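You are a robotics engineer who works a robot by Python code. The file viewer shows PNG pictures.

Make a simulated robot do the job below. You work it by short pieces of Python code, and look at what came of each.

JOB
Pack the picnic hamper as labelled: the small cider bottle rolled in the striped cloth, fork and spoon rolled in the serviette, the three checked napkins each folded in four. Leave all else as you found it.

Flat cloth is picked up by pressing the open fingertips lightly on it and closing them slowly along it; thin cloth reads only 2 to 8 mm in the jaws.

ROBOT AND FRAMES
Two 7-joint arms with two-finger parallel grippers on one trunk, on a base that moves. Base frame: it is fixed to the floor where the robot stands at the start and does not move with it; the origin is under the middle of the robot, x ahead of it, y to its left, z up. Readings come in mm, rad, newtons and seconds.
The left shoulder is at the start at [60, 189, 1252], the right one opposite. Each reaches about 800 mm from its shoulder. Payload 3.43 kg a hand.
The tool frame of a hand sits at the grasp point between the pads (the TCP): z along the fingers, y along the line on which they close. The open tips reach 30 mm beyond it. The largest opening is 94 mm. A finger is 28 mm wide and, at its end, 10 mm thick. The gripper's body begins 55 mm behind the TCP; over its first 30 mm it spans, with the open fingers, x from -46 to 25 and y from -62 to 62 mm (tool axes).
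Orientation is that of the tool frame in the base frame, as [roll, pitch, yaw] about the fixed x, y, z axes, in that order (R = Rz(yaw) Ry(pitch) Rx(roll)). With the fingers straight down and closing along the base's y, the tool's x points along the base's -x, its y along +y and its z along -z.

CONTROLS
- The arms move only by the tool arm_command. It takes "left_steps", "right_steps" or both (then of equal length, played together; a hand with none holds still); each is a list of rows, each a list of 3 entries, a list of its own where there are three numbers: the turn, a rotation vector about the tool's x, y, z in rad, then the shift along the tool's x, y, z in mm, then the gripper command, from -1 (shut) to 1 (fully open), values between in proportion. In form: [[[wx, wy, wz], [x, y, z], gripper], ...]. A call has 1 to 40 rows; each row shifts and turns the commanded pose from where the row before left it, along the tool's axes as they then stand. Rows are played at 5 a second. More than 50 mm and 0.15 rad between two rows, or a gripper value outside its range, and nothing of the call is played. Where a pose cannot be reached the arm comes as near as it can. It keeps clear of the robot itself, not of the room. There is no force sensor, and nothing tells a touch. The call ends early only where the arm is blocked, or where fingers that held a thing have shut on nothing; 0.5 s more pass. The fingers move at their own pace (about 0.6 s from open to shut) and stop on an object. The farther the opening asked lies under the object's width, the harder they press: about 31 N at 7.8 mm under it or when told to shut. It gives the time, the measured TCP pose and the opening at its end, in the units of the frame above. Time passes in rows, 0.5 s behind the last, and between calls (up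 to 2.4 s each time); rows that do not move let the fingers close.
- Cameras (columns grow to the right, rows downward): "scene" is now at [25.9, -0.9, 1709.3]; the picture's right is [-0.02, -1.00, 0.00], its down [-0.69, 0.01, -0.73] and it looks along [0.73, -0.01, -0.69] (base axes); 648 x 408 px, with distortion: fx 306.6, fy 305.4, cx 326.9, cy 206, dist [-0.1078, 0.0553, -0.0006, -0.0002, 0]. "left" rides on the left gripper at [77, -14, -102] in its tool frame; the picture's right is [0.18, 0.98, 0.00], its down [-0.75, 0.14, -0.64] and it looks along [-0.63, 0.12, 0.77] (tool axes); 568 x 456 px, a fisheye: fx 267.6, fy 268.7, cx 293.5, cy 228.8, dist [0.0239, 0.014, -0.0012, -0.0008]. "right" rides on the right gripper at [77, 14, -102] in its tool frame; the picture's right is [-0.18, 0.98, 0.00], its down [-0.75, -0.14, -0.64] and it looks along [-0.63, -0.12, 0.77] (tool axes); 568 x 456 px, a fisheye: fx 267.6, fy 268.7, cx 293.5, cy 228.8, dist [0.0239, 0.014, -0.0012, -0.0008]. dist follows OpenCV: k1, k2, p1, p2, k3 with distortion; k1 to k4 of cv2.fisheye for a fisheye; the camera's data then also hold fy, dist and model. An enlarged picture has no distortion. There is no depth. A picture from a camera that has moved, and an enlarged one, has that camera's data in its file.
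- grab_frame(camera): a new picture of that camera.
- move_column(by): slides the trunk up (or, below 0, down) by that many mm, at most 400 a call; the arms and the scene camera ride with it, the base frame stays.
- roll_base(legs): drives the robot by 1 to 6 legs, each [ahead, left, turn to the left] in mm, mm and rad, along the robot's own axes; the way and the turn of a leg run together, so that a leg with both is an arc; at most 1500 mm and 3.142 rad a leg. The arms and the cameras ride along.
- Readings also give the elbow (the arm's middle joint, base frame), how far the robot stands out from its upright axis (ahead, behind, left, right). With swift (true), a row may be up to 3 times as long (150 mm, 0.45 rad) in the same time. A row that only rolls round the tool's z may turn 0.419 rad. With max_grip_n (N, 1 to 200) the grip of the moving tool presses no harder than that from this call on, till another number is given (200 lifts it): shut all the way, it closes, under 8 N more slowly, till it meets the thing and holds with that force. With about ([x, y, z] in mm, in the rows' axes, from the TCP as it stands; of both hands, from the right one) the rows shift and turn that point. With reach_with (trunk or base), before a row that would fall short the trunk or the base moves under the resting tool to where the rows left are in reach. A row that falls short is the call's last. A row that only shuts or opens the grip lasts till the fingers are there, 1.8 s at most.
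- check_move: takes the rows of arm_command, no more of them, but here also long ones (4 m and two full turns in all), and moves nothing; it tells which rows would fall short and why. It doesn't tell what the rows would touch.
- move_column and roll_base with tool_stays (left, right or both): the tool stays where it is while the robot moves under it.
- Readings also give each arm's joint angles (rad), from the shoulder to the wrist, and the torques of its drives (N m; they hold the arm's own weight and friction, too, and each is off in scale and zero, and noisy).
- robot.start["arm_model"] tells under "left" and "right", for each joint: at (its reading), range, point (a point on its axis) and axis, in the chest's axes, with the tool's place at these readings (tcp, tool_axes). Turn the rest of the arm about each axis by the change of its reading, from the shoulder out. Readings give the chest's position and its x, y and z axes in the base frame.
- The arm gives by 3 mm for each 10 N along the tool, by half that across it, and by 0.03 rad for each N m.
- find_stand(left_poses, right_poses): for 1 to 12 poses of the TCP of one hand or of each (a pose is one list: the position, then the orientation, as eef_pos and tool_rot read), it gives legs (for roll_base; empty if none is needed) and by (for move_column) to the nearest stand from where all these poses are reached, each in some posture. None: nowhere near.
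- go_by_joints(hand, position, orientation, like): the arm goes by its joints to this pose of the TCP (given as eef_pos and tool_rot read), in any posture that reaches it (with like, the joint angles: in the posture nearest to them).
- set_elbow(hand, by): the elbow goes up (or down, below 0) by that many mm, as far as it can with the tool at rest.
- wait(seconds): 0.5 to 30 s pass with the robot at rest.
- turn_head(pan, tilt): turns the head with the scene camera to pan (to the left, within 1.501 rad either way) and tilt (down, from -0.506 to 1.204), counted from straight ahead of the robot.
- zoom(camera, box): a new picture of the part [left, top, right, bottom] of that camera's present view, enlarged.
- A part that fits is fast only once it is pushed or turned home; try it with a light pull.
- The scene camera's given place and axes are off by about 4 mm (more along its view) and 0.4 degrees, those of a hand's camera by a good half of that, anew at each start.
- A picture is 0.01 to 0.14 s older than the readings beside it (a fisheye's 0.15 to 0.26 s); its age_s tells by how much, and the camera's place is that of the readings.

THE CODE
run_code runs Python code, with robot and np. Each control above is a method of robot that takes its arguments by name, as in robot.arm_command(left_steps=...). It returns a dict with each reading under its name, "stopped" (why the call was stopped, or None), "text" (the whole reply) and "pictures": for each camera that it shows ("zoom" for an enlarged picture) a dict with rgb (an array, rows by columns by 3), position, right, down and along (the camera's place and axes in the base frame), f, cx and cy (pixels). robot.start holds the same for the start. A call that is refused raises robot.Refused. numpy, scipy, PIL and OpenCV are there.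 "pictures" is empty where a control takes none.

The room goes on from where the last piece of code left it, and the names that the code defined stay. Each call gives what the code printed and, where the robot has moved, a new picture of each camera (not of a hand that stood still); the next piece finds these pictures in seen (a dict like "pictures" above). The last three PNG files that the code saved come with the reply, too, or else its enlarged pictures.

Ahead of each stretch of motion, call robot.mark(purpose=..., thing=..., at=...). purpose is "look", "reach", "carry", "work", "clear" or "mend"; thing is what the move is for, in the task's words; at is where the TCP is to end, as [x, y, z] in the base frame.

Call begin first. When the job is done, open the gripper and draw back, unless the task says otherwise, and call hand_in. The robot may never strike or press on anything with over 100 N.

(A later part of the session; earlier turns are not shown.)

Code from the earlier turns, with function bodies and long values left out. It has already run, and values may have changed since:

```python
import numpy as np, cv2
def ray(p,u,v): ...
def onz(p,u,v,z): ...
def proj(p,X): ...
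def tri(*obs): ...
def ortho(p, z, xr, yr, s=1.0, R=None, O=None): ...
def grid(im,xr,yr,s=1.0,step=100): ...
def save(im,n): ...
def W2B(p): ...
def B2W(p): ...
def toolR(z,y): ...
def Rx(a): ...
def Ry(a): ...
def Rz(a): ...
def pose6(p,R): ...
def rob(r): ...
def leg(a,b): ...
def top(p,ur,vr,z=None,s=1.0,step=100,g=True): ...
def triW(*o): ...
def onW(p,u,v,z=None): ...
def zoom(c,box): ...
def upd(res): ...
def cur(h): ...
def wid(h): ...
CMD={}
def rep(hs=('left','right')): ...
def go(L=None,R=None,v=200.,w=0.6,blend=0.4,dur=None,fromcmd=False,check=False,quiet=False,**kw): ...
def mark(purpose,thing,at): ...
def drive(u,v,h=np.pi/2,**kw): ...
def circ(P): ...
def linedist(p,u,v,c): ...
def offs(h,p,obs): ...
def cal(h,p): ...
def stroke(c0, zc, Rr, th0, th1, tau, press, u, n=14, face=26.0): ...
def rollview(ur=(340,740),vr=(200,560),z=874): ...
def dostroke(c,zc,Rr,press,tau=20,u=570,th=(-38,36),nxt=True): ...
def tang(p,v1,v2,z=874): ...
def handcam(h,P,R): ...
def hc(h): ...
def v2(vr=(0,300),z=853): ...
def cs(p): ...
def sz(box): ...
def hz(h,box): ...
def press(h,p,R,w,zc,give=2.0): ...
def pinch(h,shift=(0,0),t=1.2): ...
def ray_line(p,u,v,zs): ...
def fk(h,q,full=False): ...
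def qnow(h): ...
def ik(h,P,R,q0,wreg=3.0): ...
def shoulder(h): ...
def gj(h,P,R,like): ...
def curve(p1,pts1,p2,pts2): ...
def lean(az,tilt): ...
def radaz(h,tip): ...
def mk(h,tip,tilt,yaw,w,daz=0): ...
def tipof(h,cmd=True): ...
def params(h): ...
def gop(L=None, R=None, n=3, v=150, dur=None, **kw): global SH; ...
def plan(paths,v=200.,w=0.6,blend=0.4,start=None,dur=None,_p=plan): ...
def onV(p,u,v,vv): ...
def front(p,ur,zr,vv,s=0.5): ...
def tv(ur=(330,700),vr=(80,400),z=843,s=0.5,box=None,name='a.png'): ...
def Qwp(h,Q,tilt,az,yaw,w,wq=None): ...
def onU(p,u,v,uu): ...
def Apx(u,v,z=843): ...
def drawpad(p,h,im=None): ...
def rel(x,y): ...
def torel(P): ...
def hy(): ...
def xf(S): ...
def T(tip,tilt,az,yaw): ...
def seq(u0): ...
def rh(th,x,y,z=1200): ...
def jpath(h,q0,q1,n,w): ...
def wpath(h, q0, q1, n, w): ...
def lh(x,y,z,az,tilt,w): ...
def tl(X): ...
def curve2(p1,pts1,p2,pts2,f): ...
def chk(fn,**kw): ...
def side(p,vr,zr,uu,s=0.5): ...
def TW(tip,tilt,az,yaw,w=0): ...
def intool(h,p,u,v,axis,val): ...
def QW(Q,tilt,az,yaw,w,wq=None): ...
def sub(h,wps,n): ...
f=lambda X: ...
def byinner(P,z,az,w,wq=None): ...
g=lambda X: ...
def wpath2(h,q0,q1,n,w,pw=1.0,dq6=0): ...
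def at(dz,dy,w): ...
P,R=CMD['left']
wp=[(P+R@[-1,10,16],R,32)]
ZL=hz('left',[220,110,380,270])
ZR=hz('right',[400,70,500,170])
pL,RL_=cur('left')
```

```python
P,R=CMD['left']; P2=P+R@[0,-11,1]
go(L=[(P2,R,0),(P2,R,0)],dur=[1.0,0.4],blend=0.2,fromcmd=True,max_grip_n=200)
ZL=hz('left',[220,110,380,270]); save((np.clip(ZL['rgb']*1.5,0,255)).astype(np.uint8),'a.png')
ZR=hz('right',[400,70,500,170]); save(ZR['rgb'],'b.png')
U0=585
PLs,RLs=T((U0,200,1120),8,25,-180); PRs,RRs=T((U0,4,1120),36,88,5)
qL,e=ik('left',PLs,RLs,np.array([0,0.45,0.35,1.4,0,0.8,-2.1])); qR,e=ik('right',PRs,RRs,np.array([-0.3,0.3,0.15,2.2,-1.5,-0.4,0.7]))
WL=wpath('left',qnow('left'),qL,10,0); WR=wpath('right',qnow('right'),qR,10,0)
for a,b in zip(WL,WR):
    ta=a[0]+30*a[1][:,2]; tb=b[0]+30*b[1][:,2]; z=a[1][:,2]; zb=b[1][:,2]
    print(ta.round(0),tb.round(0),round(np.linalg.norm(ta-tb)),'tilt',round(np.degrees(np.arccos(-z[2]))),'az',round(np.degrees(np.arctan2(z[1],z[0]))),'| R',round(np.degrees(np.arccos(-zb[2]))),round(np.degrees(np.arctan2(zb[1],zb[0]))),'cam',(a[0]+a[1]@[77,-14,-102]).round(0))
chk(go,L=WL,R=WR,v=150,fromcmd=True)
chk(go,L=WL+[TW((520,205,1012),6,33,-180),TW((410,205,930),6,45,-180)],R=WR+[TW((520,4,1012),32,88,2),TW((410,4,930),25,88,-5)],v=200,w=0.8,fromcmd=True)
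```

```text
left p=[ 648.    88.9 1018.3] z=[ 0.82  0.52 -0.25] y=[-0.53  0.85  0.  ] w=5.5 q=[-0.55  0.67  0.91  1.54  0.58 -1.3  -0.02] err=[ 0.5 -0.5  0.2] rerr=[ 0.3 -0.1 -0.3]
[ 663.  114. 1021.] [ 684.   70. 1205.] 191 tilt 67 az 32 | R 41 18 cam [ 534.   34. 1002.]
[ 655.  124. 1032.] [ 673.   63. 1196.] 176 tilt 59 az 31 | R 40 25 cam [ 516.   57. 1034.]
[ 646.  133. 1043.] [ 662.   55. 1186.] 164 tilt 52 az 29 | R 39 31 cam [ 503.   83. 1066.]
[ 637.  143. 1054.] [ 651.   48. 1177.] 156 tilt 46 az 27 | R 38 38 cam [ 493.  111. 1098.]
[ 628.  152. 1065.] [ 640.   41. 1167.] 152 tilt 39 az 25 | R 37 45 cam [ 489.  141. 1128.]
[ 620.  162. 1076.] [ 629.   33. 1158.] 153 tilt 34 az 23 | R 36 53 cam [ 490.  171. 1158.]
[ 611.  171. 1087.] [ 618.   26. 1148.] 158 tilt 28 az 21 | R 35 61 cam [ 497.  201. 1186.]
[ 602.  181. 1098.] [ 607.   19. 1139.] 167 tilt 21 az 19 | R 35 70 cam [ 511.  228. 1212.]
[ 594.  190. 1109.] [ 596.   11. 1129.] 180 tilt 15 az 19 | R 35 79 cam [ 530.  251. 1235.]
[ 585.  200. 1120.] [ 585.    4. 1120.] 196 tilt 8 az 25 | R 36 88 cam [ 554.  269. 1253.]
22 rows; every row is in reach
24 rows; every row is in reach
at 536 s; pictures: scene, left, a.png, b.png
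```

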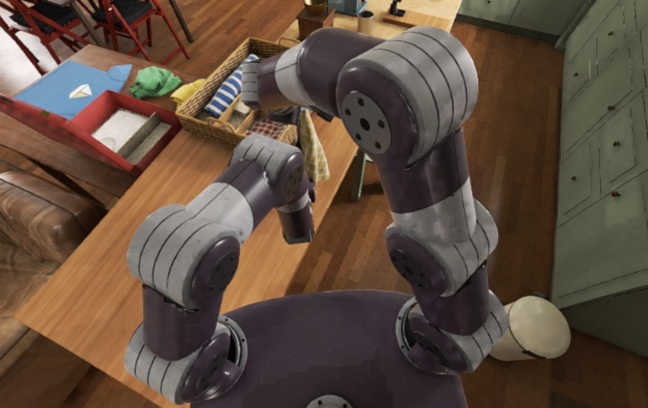

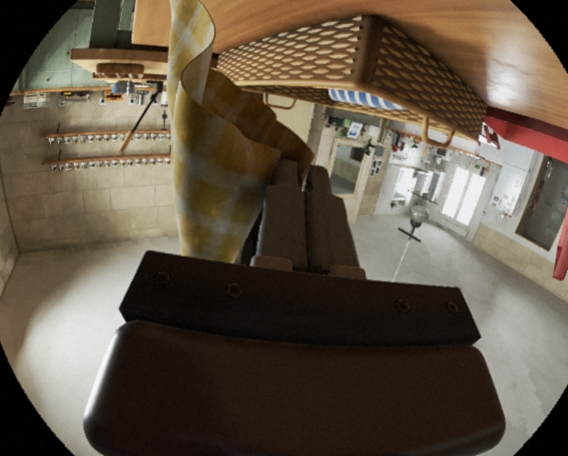

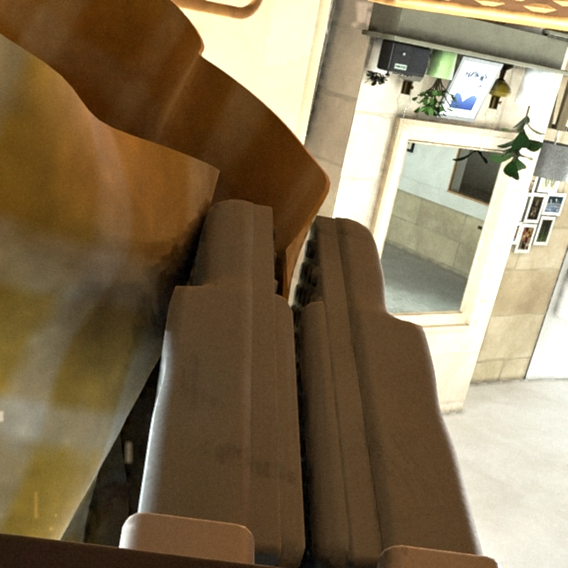

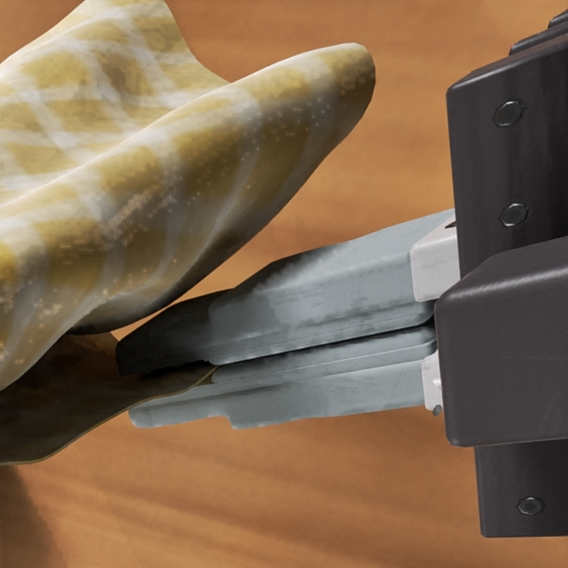

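```python
mark('work','yellow napkin',PRs)
go(L=WL,R=WR,v=150,fromcmd=True)
a=hc('left');b=hc('right')
ZS=sz([200,110,380,260]); save(ZS['rgb'],'b.png')
save(side(ZS,(-80,280),(840,1180),585),'a.png')
ZL=hz('left',[240,80,360,220]); ZR=hz('right',[220,0,380,230]); save(np.hstack([ZL['rgb'],ZR['rgb']]),'c.png')
```

```text
left p=[ 582.6  199.  1149. ] z=[ 0.13  0.06 -0.99] y=[ 0.99 -0.01  0.13] w=1.8 q=[-0.04  0.34  0.44  1.46  0.01  0.77 -2.07] err=[ 1.4  0.8 -0.7] rerr=[-0.2  0.1 -0.1]
right p=[ 583.5  -13.6 1144.7] z=[ 0.02  0.59 -0.81] y=[-0.99 -0.07 -0.08] w=2.0 q=[-0.25  0.38 -0.06  2.38 -1.46 -0.42  0.68] err=[-0.9  0.   0.4] rerr=[ 0.  -0.2  0.2]
at 543 s; pictures: scene, right, left, b.png, a.png, c.png
```

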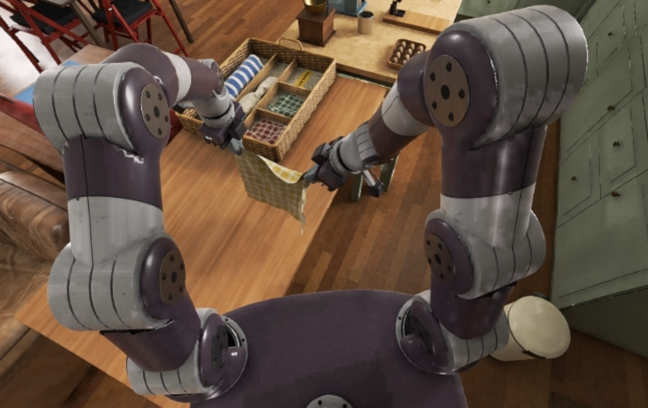

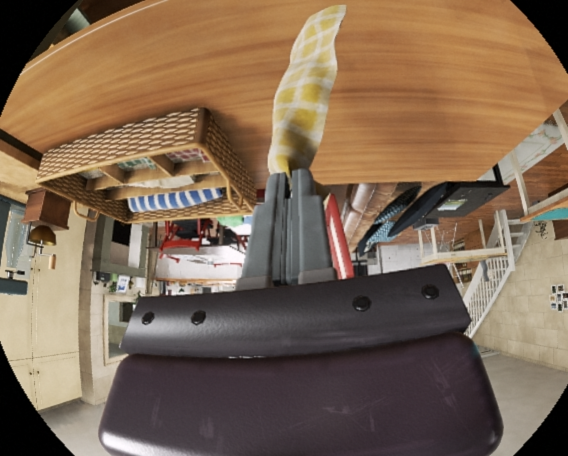

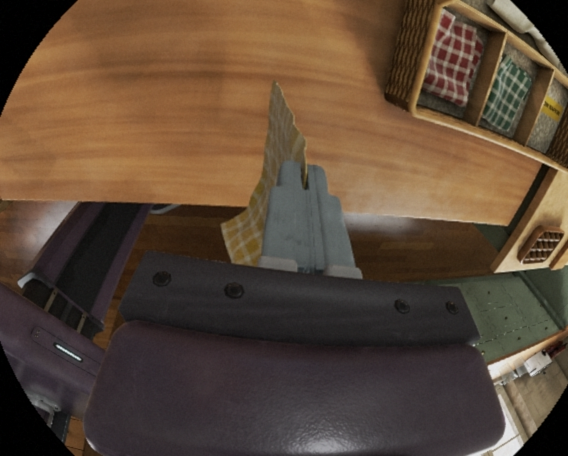

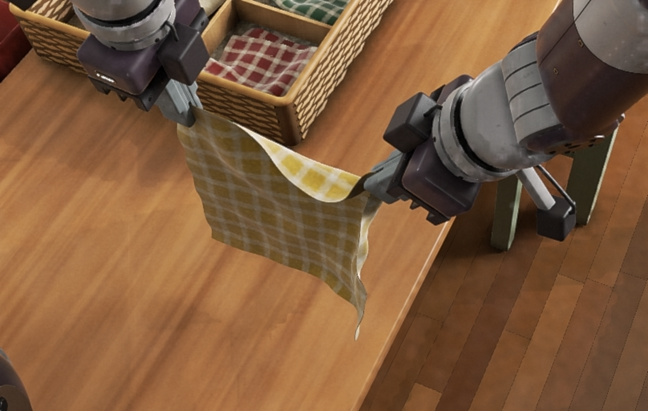

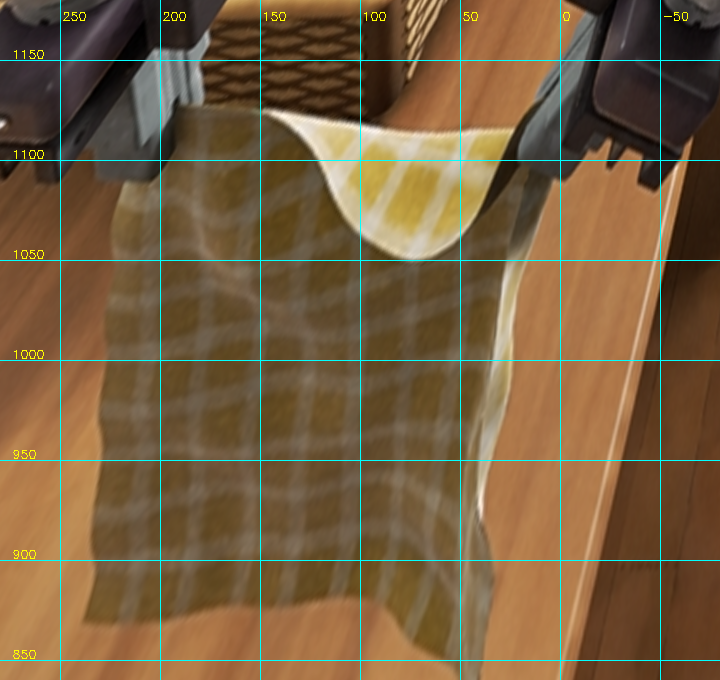

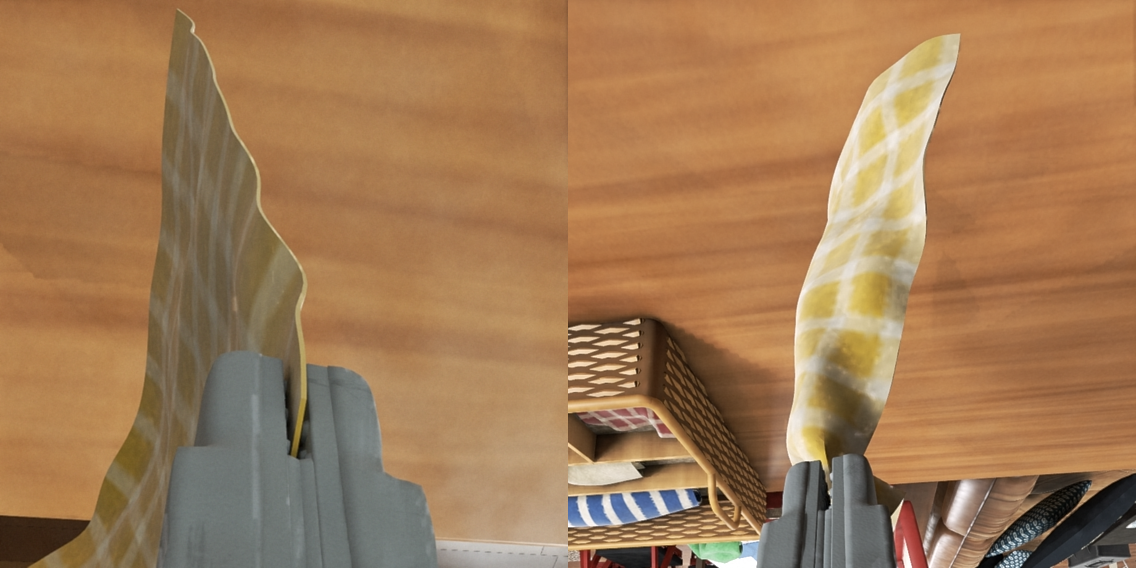

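```python
Z1=sz([283,160,323,200]); save(Z1['rgb'],'a.png')
ZR=hz('right',[255,130,335,210]); save(ZR['rgb'],'b.png')
print(triW((a,221,224),(ZS,356,340-8)),triW((a,221,224),(b,345,5)),triW((a,275,81),(ZS,212,238-8)))
```

```text
(array([529.183,  15.64 , 915.243]), [0.2, 0.2]) (array([527.214,  12.52 , 911.348]), [1.6, 1.6]) (array([583.885, 231.014, 892.196]), [0.0, 0.0])
at 543 s; pictures: a.png, b.png
```

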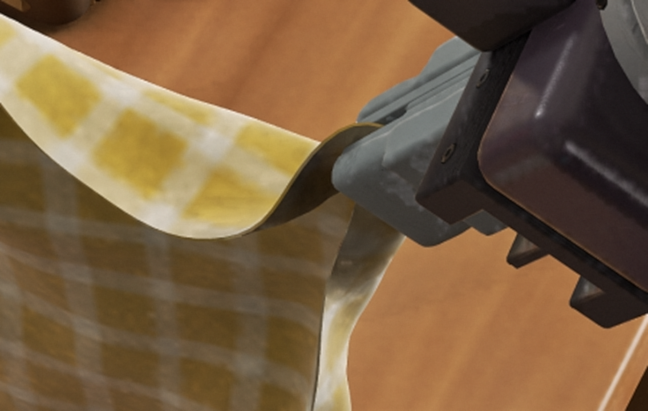

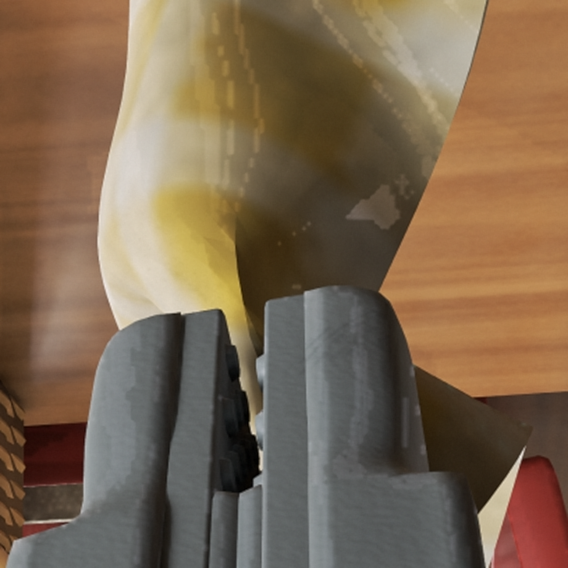

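```python
Rs=[TW((585,-12,1120),24,95,42)]
if chk(go,R=Rs,v=60,fromcmd=True):
    mark('work','yellow napkin',Rs[-1][0])
    go(R=Rs,v=60,fromcmd=True)
    a=hc('left');b=hc('right')
    ZS=sz([200,110,380,260]); save(ZS['rgb'],'b.png')
    save(side(ZS,(-80,280),(840,1180),585),'a.png')
    ZL=hz('left',[200,60,380,280]); ZR=hz('right',[200,0,430,230]); save(np.hstack([ZL['rgb'],ZR['rgb']]),'c.png')
```

```text
8 rows; every row is in reach
right p=[ 585.7  -24.  1148.1] z=[-0.04  0.4  -0.91] y=[-0.75 -0.61 -0.24] w=2.0 q=[-0.28  0.41 -0.15  2.29 -2.32 -0.42  0.92] err=[-0.3  0.2  0.7] rerr=[-0.2  0.1 -0.2]
at 545 s; pictures: scene, right, b.png, a.png, c.png
```

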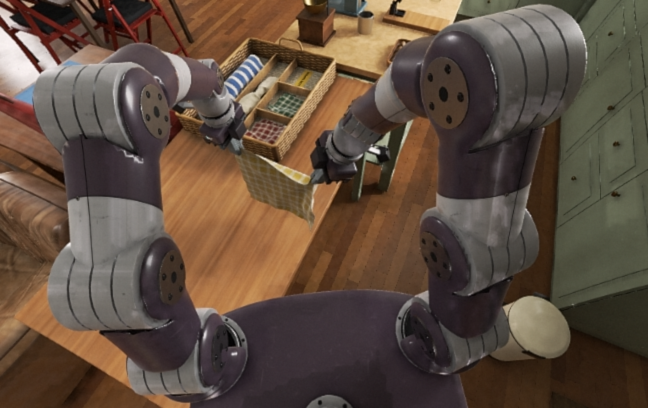

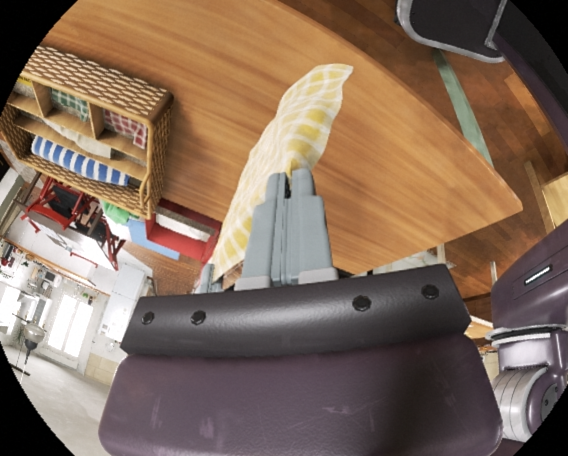

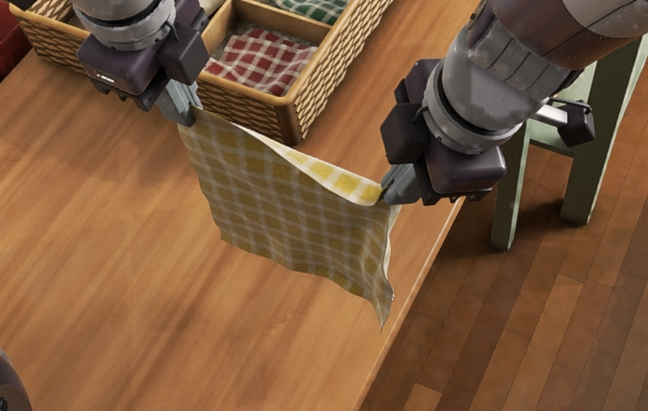

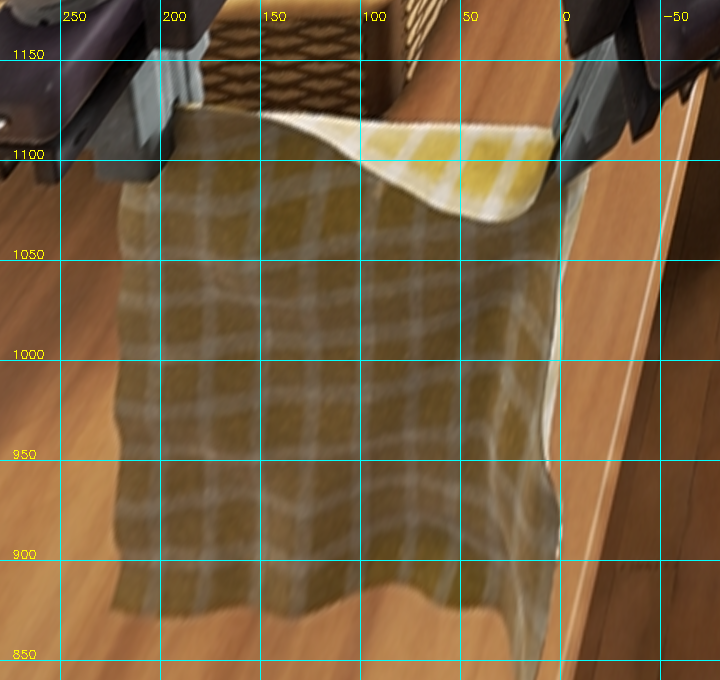

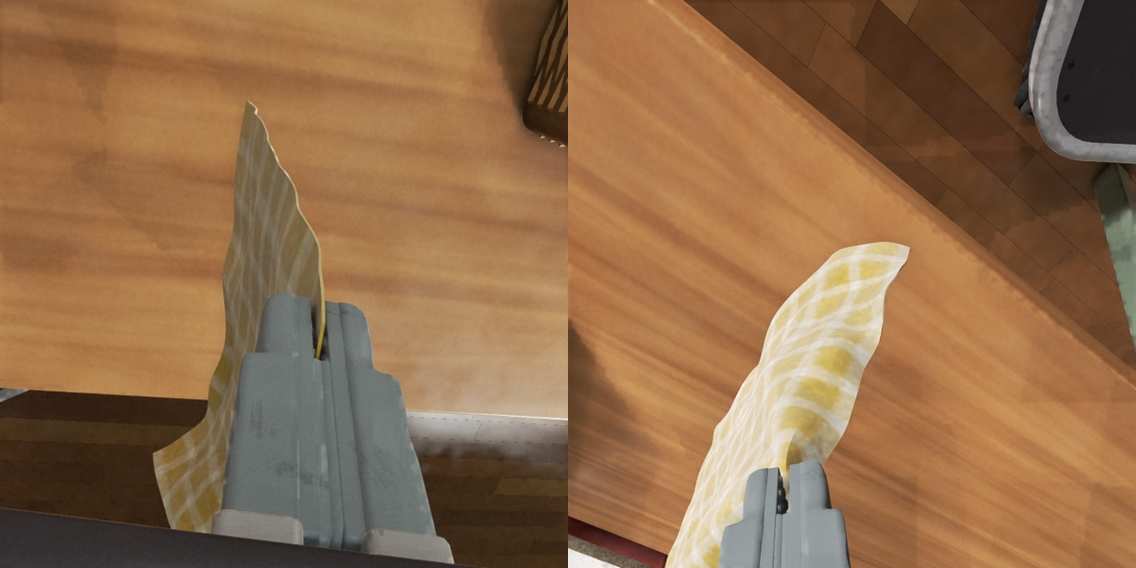

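```python
Cr,e=triW((ZL,153,453),(ZR,341,247)); print('near corner',Cr.round(0),e, triW((ZL,153,453),(ZS,381,331-8)))
Cl,e=triW((ZL,248,101),(ZS,221,240-8)); print('far corner',Cl.round(0),e)
curve2(ZL,[(180,438),(205,415),(212,380)],ZR,[(341,247),(315,242),(290,245),(265,253),(235,282),(205,315),(195,360),(150,420)],f)
curve2(ZL,[(160,490),(170,525)],ZR,[(341,247),(338,263),(318,290),(314,335),(295,380),(280,430)],f);
```

```text
near corner [545.  -5. 906.] [1.4, 1.4] (array([548.599,  -1.609, 911.093]), [2.5, 2.5])
far corner [586. 222. 889.] [1.1, 1.1]
(180, 438) [-16. 398. 903.] [564.   9. 903.] [0.0, 0.0]
(205, 415) [-27. 422. 903.] [580.  30. 903.] [0.0, 0.0]
(212, 380) [-45. 436. 894.] [583.  53. 894.] [0.0, 0.0]
(160, 490) [-15. 383. 950.] [552.   0. 950.] [0.3, 0.3]
(170, 525) [ -2. 384. 971.] [559. -11. 971.] [0.9, 0.9]
at 545 s; pictures: none, as the robot has not moved
```

```python
vl,vr=193,-19
Ls=[TW((U0,vl,1085),7,25,-180),TW((U0-65,vl,1012),6,33,-180),TW((U0-132,vl+3,950),6,40,-180),TW((U0-175,vl+5,930),6,45,-180)]
Rs=[TW((U0,vr,1085),25,95,42),TW((U0-65,vr,1012),26,95,38),TW((U0-132,vr+3,950),24,95,30),TW((U0-175,vr+5,930),22,95,22)]
if chk(go,L=Ls,R=Rs,v=100,fromcmd=True):
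    mark('work','yellow napkin',Rs[-1][0])
    go(L=Ls,R=Rs,v=100,fromcmd=True)
    a=hc('left');b=hc('right')
    Z=tv((330,680),(-80,280),z=843,s=0.6)
    save(np.hstack([top(a,(330,680),(-80,280),z=843,s=0.6,step=50),top(b,(330,680),(-80,280),z=843,s=0.6,step=50)]),'b.png')
```

```text
16 rows; every row is in reach
left p=[409.4 197.4 959.6] z=[ 0.08  0.07 -0.99] y=[ 1.   -0.    0.08] w=1.8 q=[ 0.21  0.35  0.84  1.81 -0.06  0.03 -2.25] err=[ 1.6  1.6 -0.2] rerr=[-0.1 -0.1 -0.1]
right p=[410.3 -24.7 958.5] z=[-0.03  0.38 -0.93] y=[-0.93 -0.35 -0.12] w=2.0 q=[-0.86  0.49  0.69  2.07 -0.2  -0.5  -0.37] err=[-0.6  0.5  0.7] rerr=[ 0.2 -0.3 -0. ]
at 549 s; pictures: scene, right, left, a.png, b.png
```

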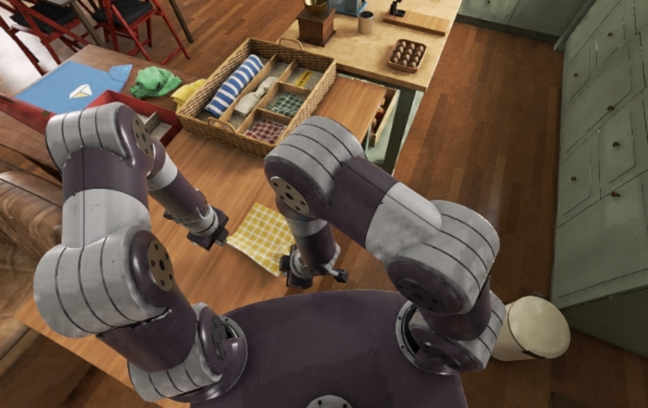

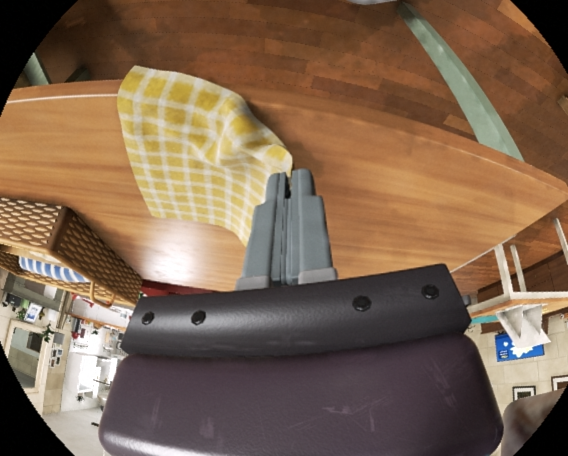

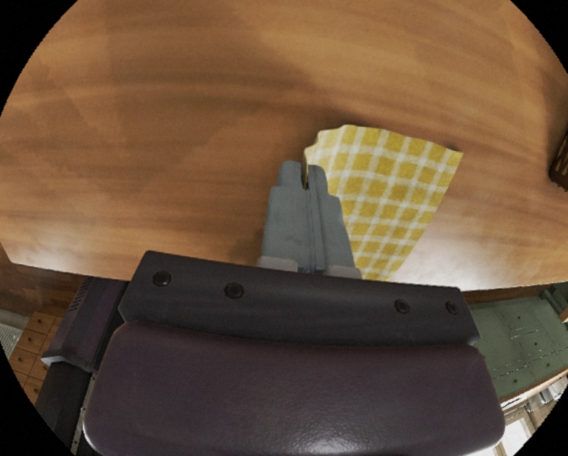

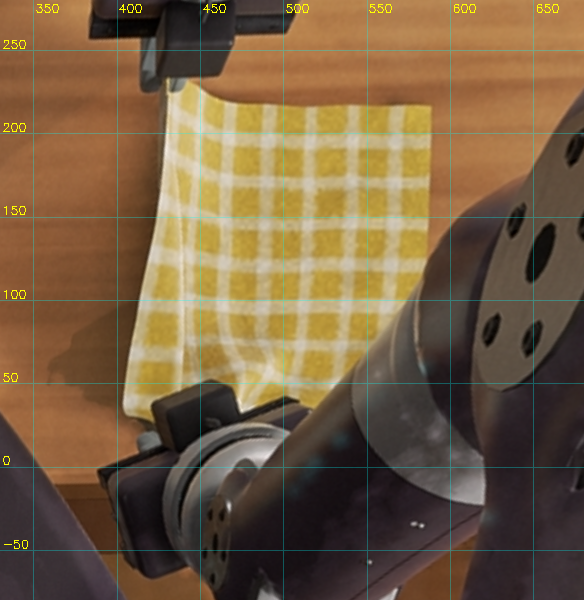

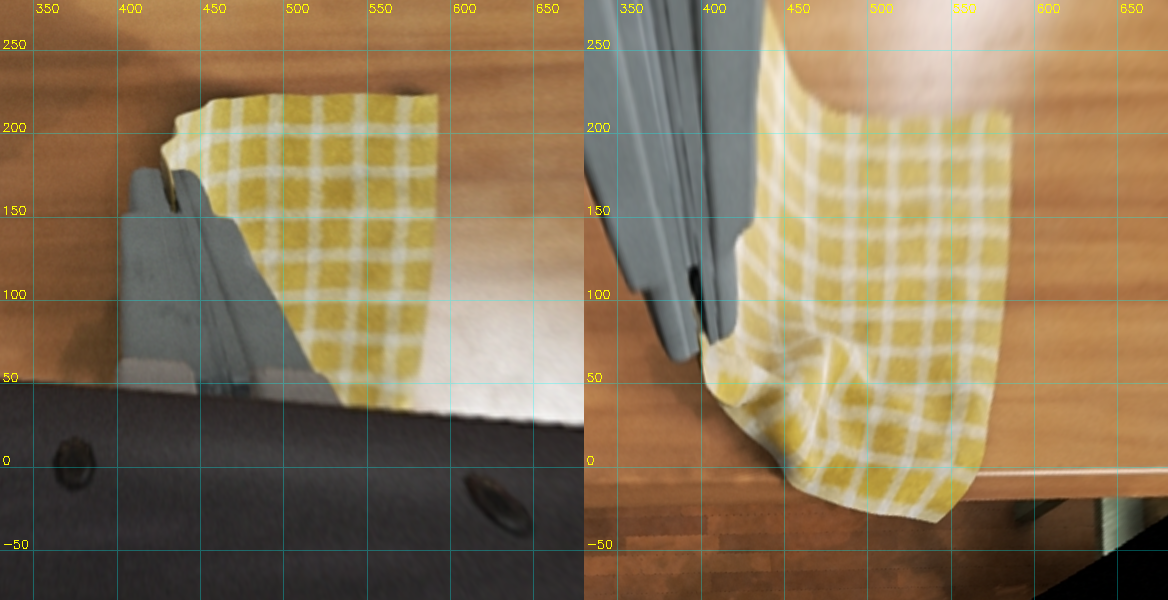

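```python
ZR=hz('right',[105,50,315,260]); save(ZR['rgb'],'a.png')
Z1=sz([215,195,310,290]); save(Z1['rgb'],'b.png')
```

```text
at 549 s; pictures: a.png, b.png
```

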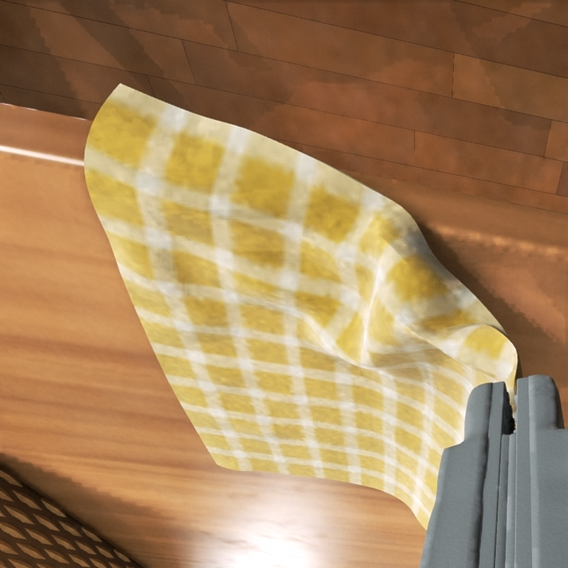

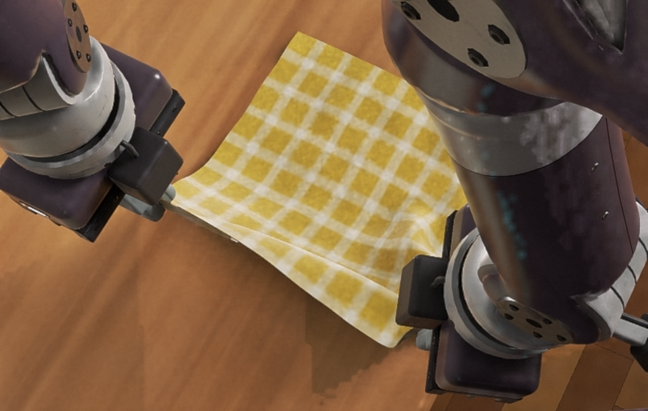

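```python
Ls=[TW((455,198,940),6,40,-181),TW((512,198,922),6,35,-183),TW((553,198,880),6,30,-185),TW((569,198,856),6,28,-185)]
Rs=[TW((432,-14,932),18,92,15),TW((485,-13,916),13,85,2),TW((523,-12,877),9,72,-12),TW((539,-12,854),6,60,-22)]
if chk(go,L=Ls,R=Rs,v=[90,90,80,50],fromcmd=True):
    mark('work','yellow napkin',Rs[-1][0])
    go(L=Ls,R=Rs,v=[90,90,80,50],fromcmd=True)
    a=hc('left');b=hc('right')
    Z=tv((380,650),(-80,280),z=845,s=0.6)
    save(np.hstack([top(a,(380,650),(-80,280),z=845,s=0.6,step=50),top(b,(380,650),(-80,280),z=845,s=0.6,step=50)]),'b.png')
    ZR=hz('right',[220,30,480,290]); save(ZR['rgb'],'c.png')
```

```text
15 rows; every row is in reach
left p=[568.3 196.6 886. ] z=[ 0.09  0.05 -0.99] y=[ 0.99 -0.09  0.09] w=1.8 q=[-0.04  0.88  0.63  1.25  0.    0.27 -2.15] err=[2.  0.  0.2] rerr=[ 0.   0.  -0.2]
right p=[537.  -14.9 884.7] z=[ 0.05  0.09 -0.99] y=[-0.93  0.38 -0.01] w=2.0 q=[-0.58  0.9   0.43  1.74  0.18 -0.04 -0.27] err=[-0.4 -0.2  0.9] rerr=[-0.1  0.1  0. ]
at 553 s; pictures: scene, right, left, a.png, b.png, c.png
```

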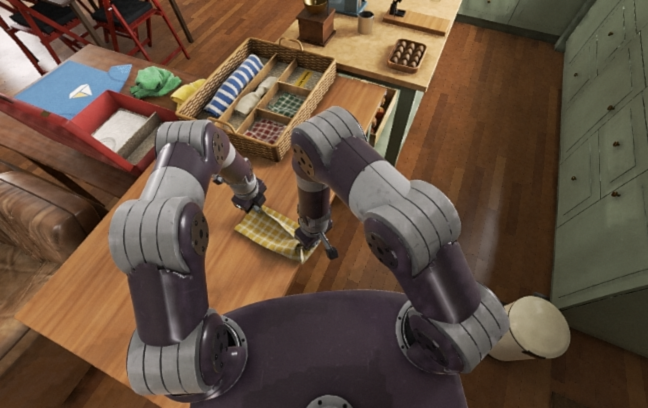

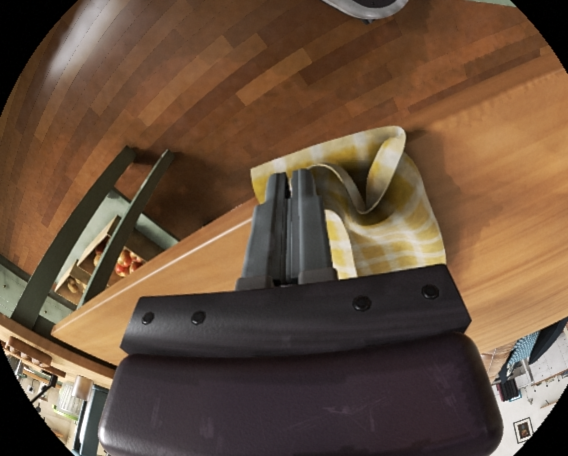

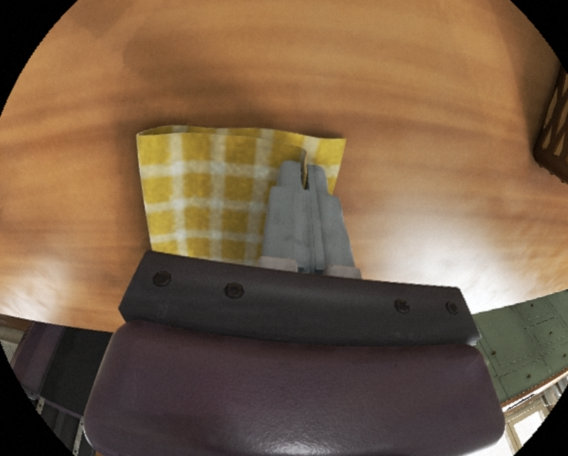

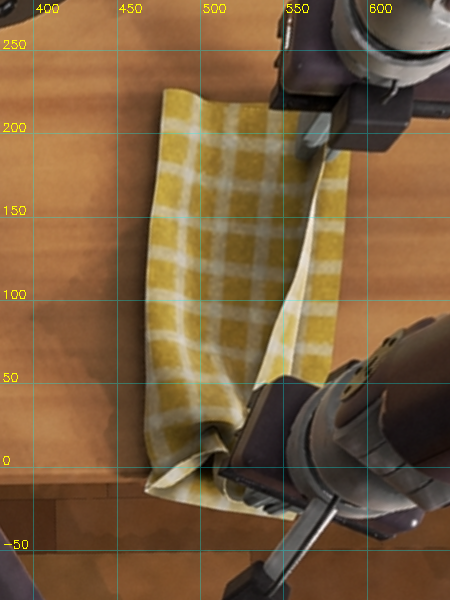

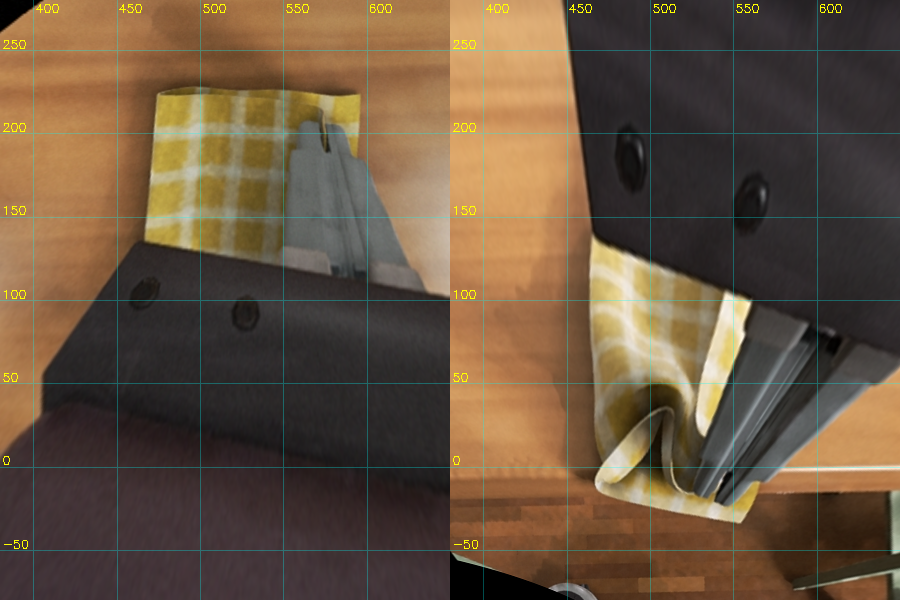

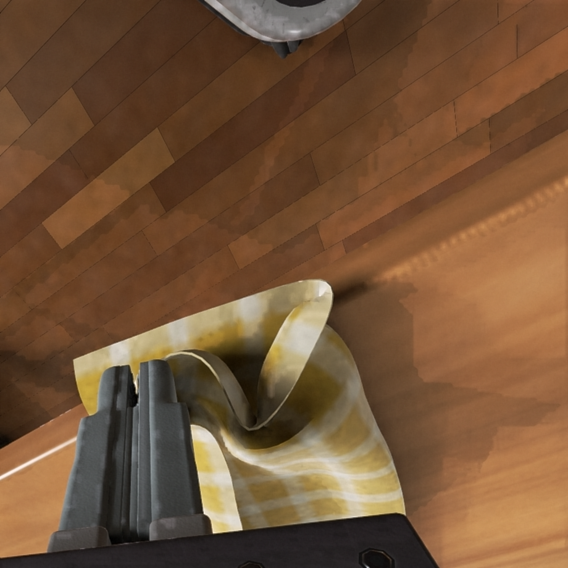

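```python
Ls=[TW((553,198,882),6,30,-185),TW((512,198,924),6,35,-183),TW((455,199,944),6,40,-181),TW((405,200,945),6,45,-180),TW((375,202,932),6,48,-180)]
Rs=[TW((535,-13,882),9,72,-5),TW((497,-14,922),13,85,15),TW((440,-15,945),17,92,30),TW((395,-14,945),18,95,38),TW((366,-11,930),18,95,40)]
ok=chk(go,L=Ls,R=Rs,v=100,fromcmd=True)
for h,wp in (('left',Ls[-1]),('right',Rs[-1])):
    q,e=ik(h,wp[0],wp[1],qnow(h)); print(h,q.round(2),round(e,1),[torel(x).round(0) for x in fk(h,q,True)[2][3:6]],torel(wp[0]).round(0),torel(wp[0]+wp[1]@[77,0,-102]).round(0))
```

```text
15 rows; right hand would fall short: row 14, 15 (row 14: the arm would meet the robot's body; short by 4.0 mm and 0.0 rad; the last pose is in reach with the trunk moved by -150.0 mm; with reach_with the robot looks for a place from which the rows are in reach)
left [ 0.31  0.33  0.84  1.9  -0.03 -0.04 -2.38] 0.2 [array([-256.,  259., 1433.]), array([-268.,  297., 1349.]), array([-272.,  309., 1166.])] [-278.  329.  962.] [-341.  357. 1069.]
right [-1.05  0.57  0.55  2.11 -0.07 -0.4  -0.63] 0.1 [array([ -24.,  180., 1426.]), array([ -47.,  194., 1337.]), array([ -34.,  186., 1154.])] [-91. 213. 959.] [  11.  214. 1036.]
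at 553 s; pictures: scene
```

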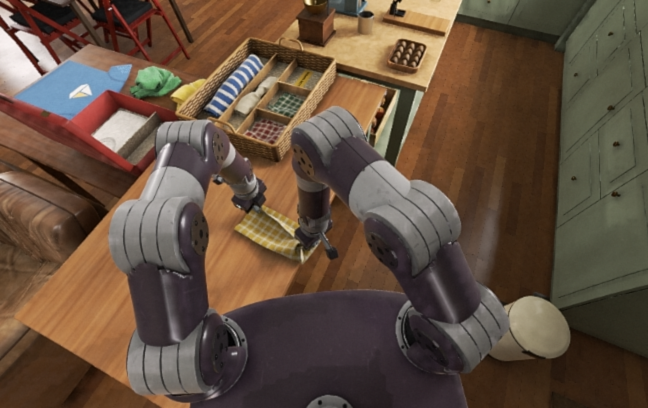

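```python
Ls=[TW((553,198,882),6,30,-185),TW((512,198,924),6,35,-183),TW((455,199,946),6,40,-181),TW((415,200,952),6,45,-180),TW((385,202,950),6,48,-180)]
Rs=[TW((535,-13,882),9,72,-5),TW((497,-14,922),12,85,15),TW((440,-15,946),15,100,30),TW((405,-13,952),15,112,38),TW((378,-10,948),15,122,42)]
if chk(go,L=Ls,R=Rs,v=100,fromcmd=True):
    mark('mend','yellow napkin',Rs[-1][0])
    go(L=Ls,R=Rs,v=100,fromcmd=True)
    a=hc('left');b=hc('right')
    Z=tv((330,680),(-80,280),z=843,s=0.6)
    save(np.hstack([top(a,(330,680),(-80,280),z=843,s=0.6,step=50),top(b,(330,680),(-80,280),z=843,s=0.6,step=50)]),'b.png')
    ZR=hz('right',[105,50,335,280]); save(ZR['rgb'],'c.png')
```

```text
14 rows; every row is in reach
left p=[384.7 200.3 980. ] z=[ 0.07  0.07 -0.99] y=[ 1.   -0.01  0.07] w=1.8 q=[ 0.28  0.28  0.81  1.91 -0.08  0.03 -2.3 ] err=[1.8 0.6 0.2] rerr=[-0.2  0.1 -0.2]
right p=[381.4 -15.7 977.1] z=[-0.14  0.22 -0.97] y=[-0.75 -0.66 -0.04] w=2.0 q=[-0.91  0.6   0.37  2.16 -0.71 -0.25 -0.14] err=[-0.8  0.9  0.1] rerr=[-0.   0.  -0.2]
at 556 s; pictures: scene, right, left, a.png, b.png, c.png
```

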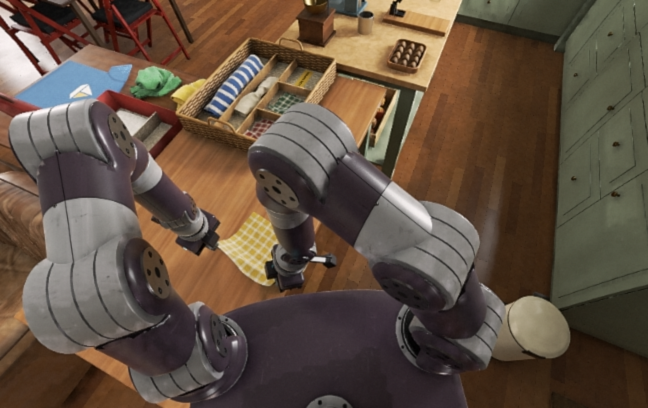

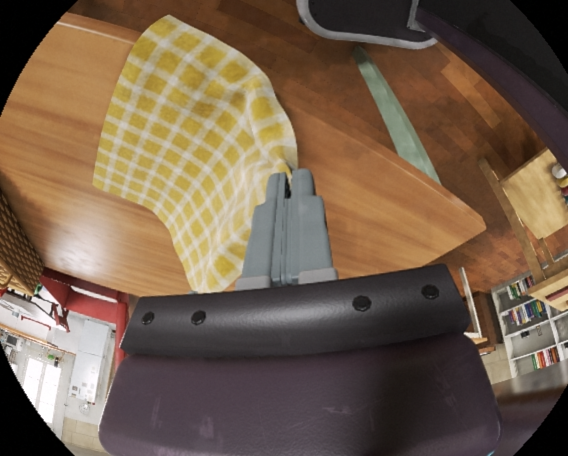

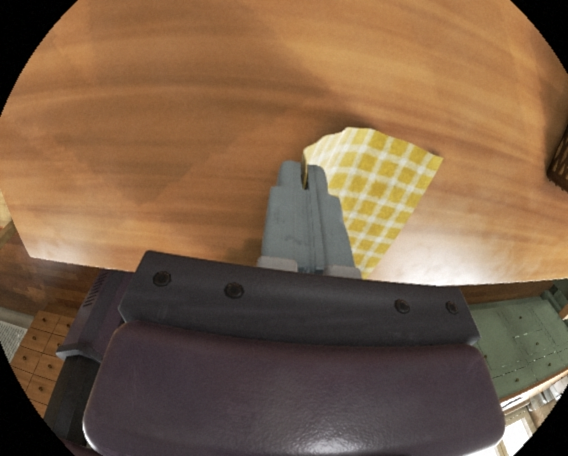

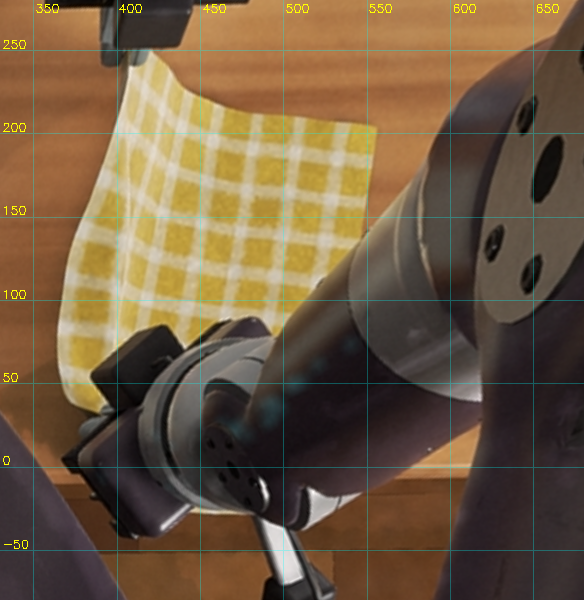

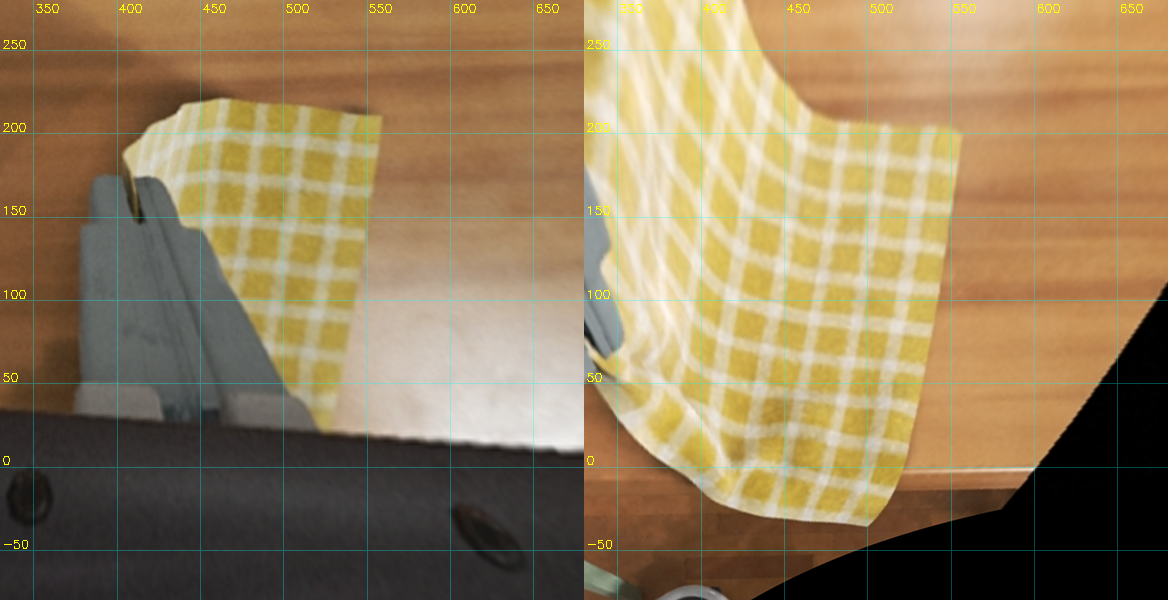

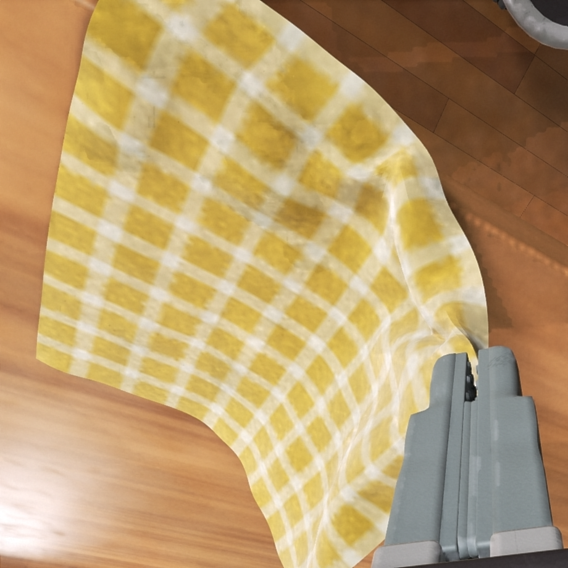

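```python
Ls=[TW((400,205,932),6,45,-186)]
Rs=[TW((376,-6,922),15,125,88)]
if chk(go,L=Ls,R=Rs,v=60,fromcmd=True):
    go(L=Ls,R=Rs,v=60,fromcmd=True)
    a=hc('left');b=hc('right')
    Z=tv((330,680),(-80,280),z=843,s=0.6)
    save(np.hstack([top(a,(330,680),(-80,280),z=843,s=0.6,step=50),top(b,(330,680),(-80,280),z=843,s=0.6,step=50)]),'b.png')
    ZR=hz('right',[130,0,400,270]); save(ZR['rgb'],'c.png')
```

```text
9 rows; every row is in reach
left p=[399.3 202.8 962.2] z=[ 0.07  0.07 -1.  ] y=[ 0.99 -0.11  0.06] w=1.8 q=[ 0.25  0.38  0.77  1.87 -0.02  0.02 -2.44] err=[1.5 0.  0.4] rerr=[-0.3  0.2 -0.2]
right p=[380.1 -11.  951.8] z=[-0.15  0.21 -0.97] y=[-0.05 -0.98 -0.21] w=2.2 q=[-0.91  0.57  0.57  1.98 -0.8  -0.24 -0.86] err=[-0.3  1.4  0.8] rerr=[-0.1 -0.1 -0.2]
at 558 s; pictures: scene, right, left, a.png, b.png, c.png
```

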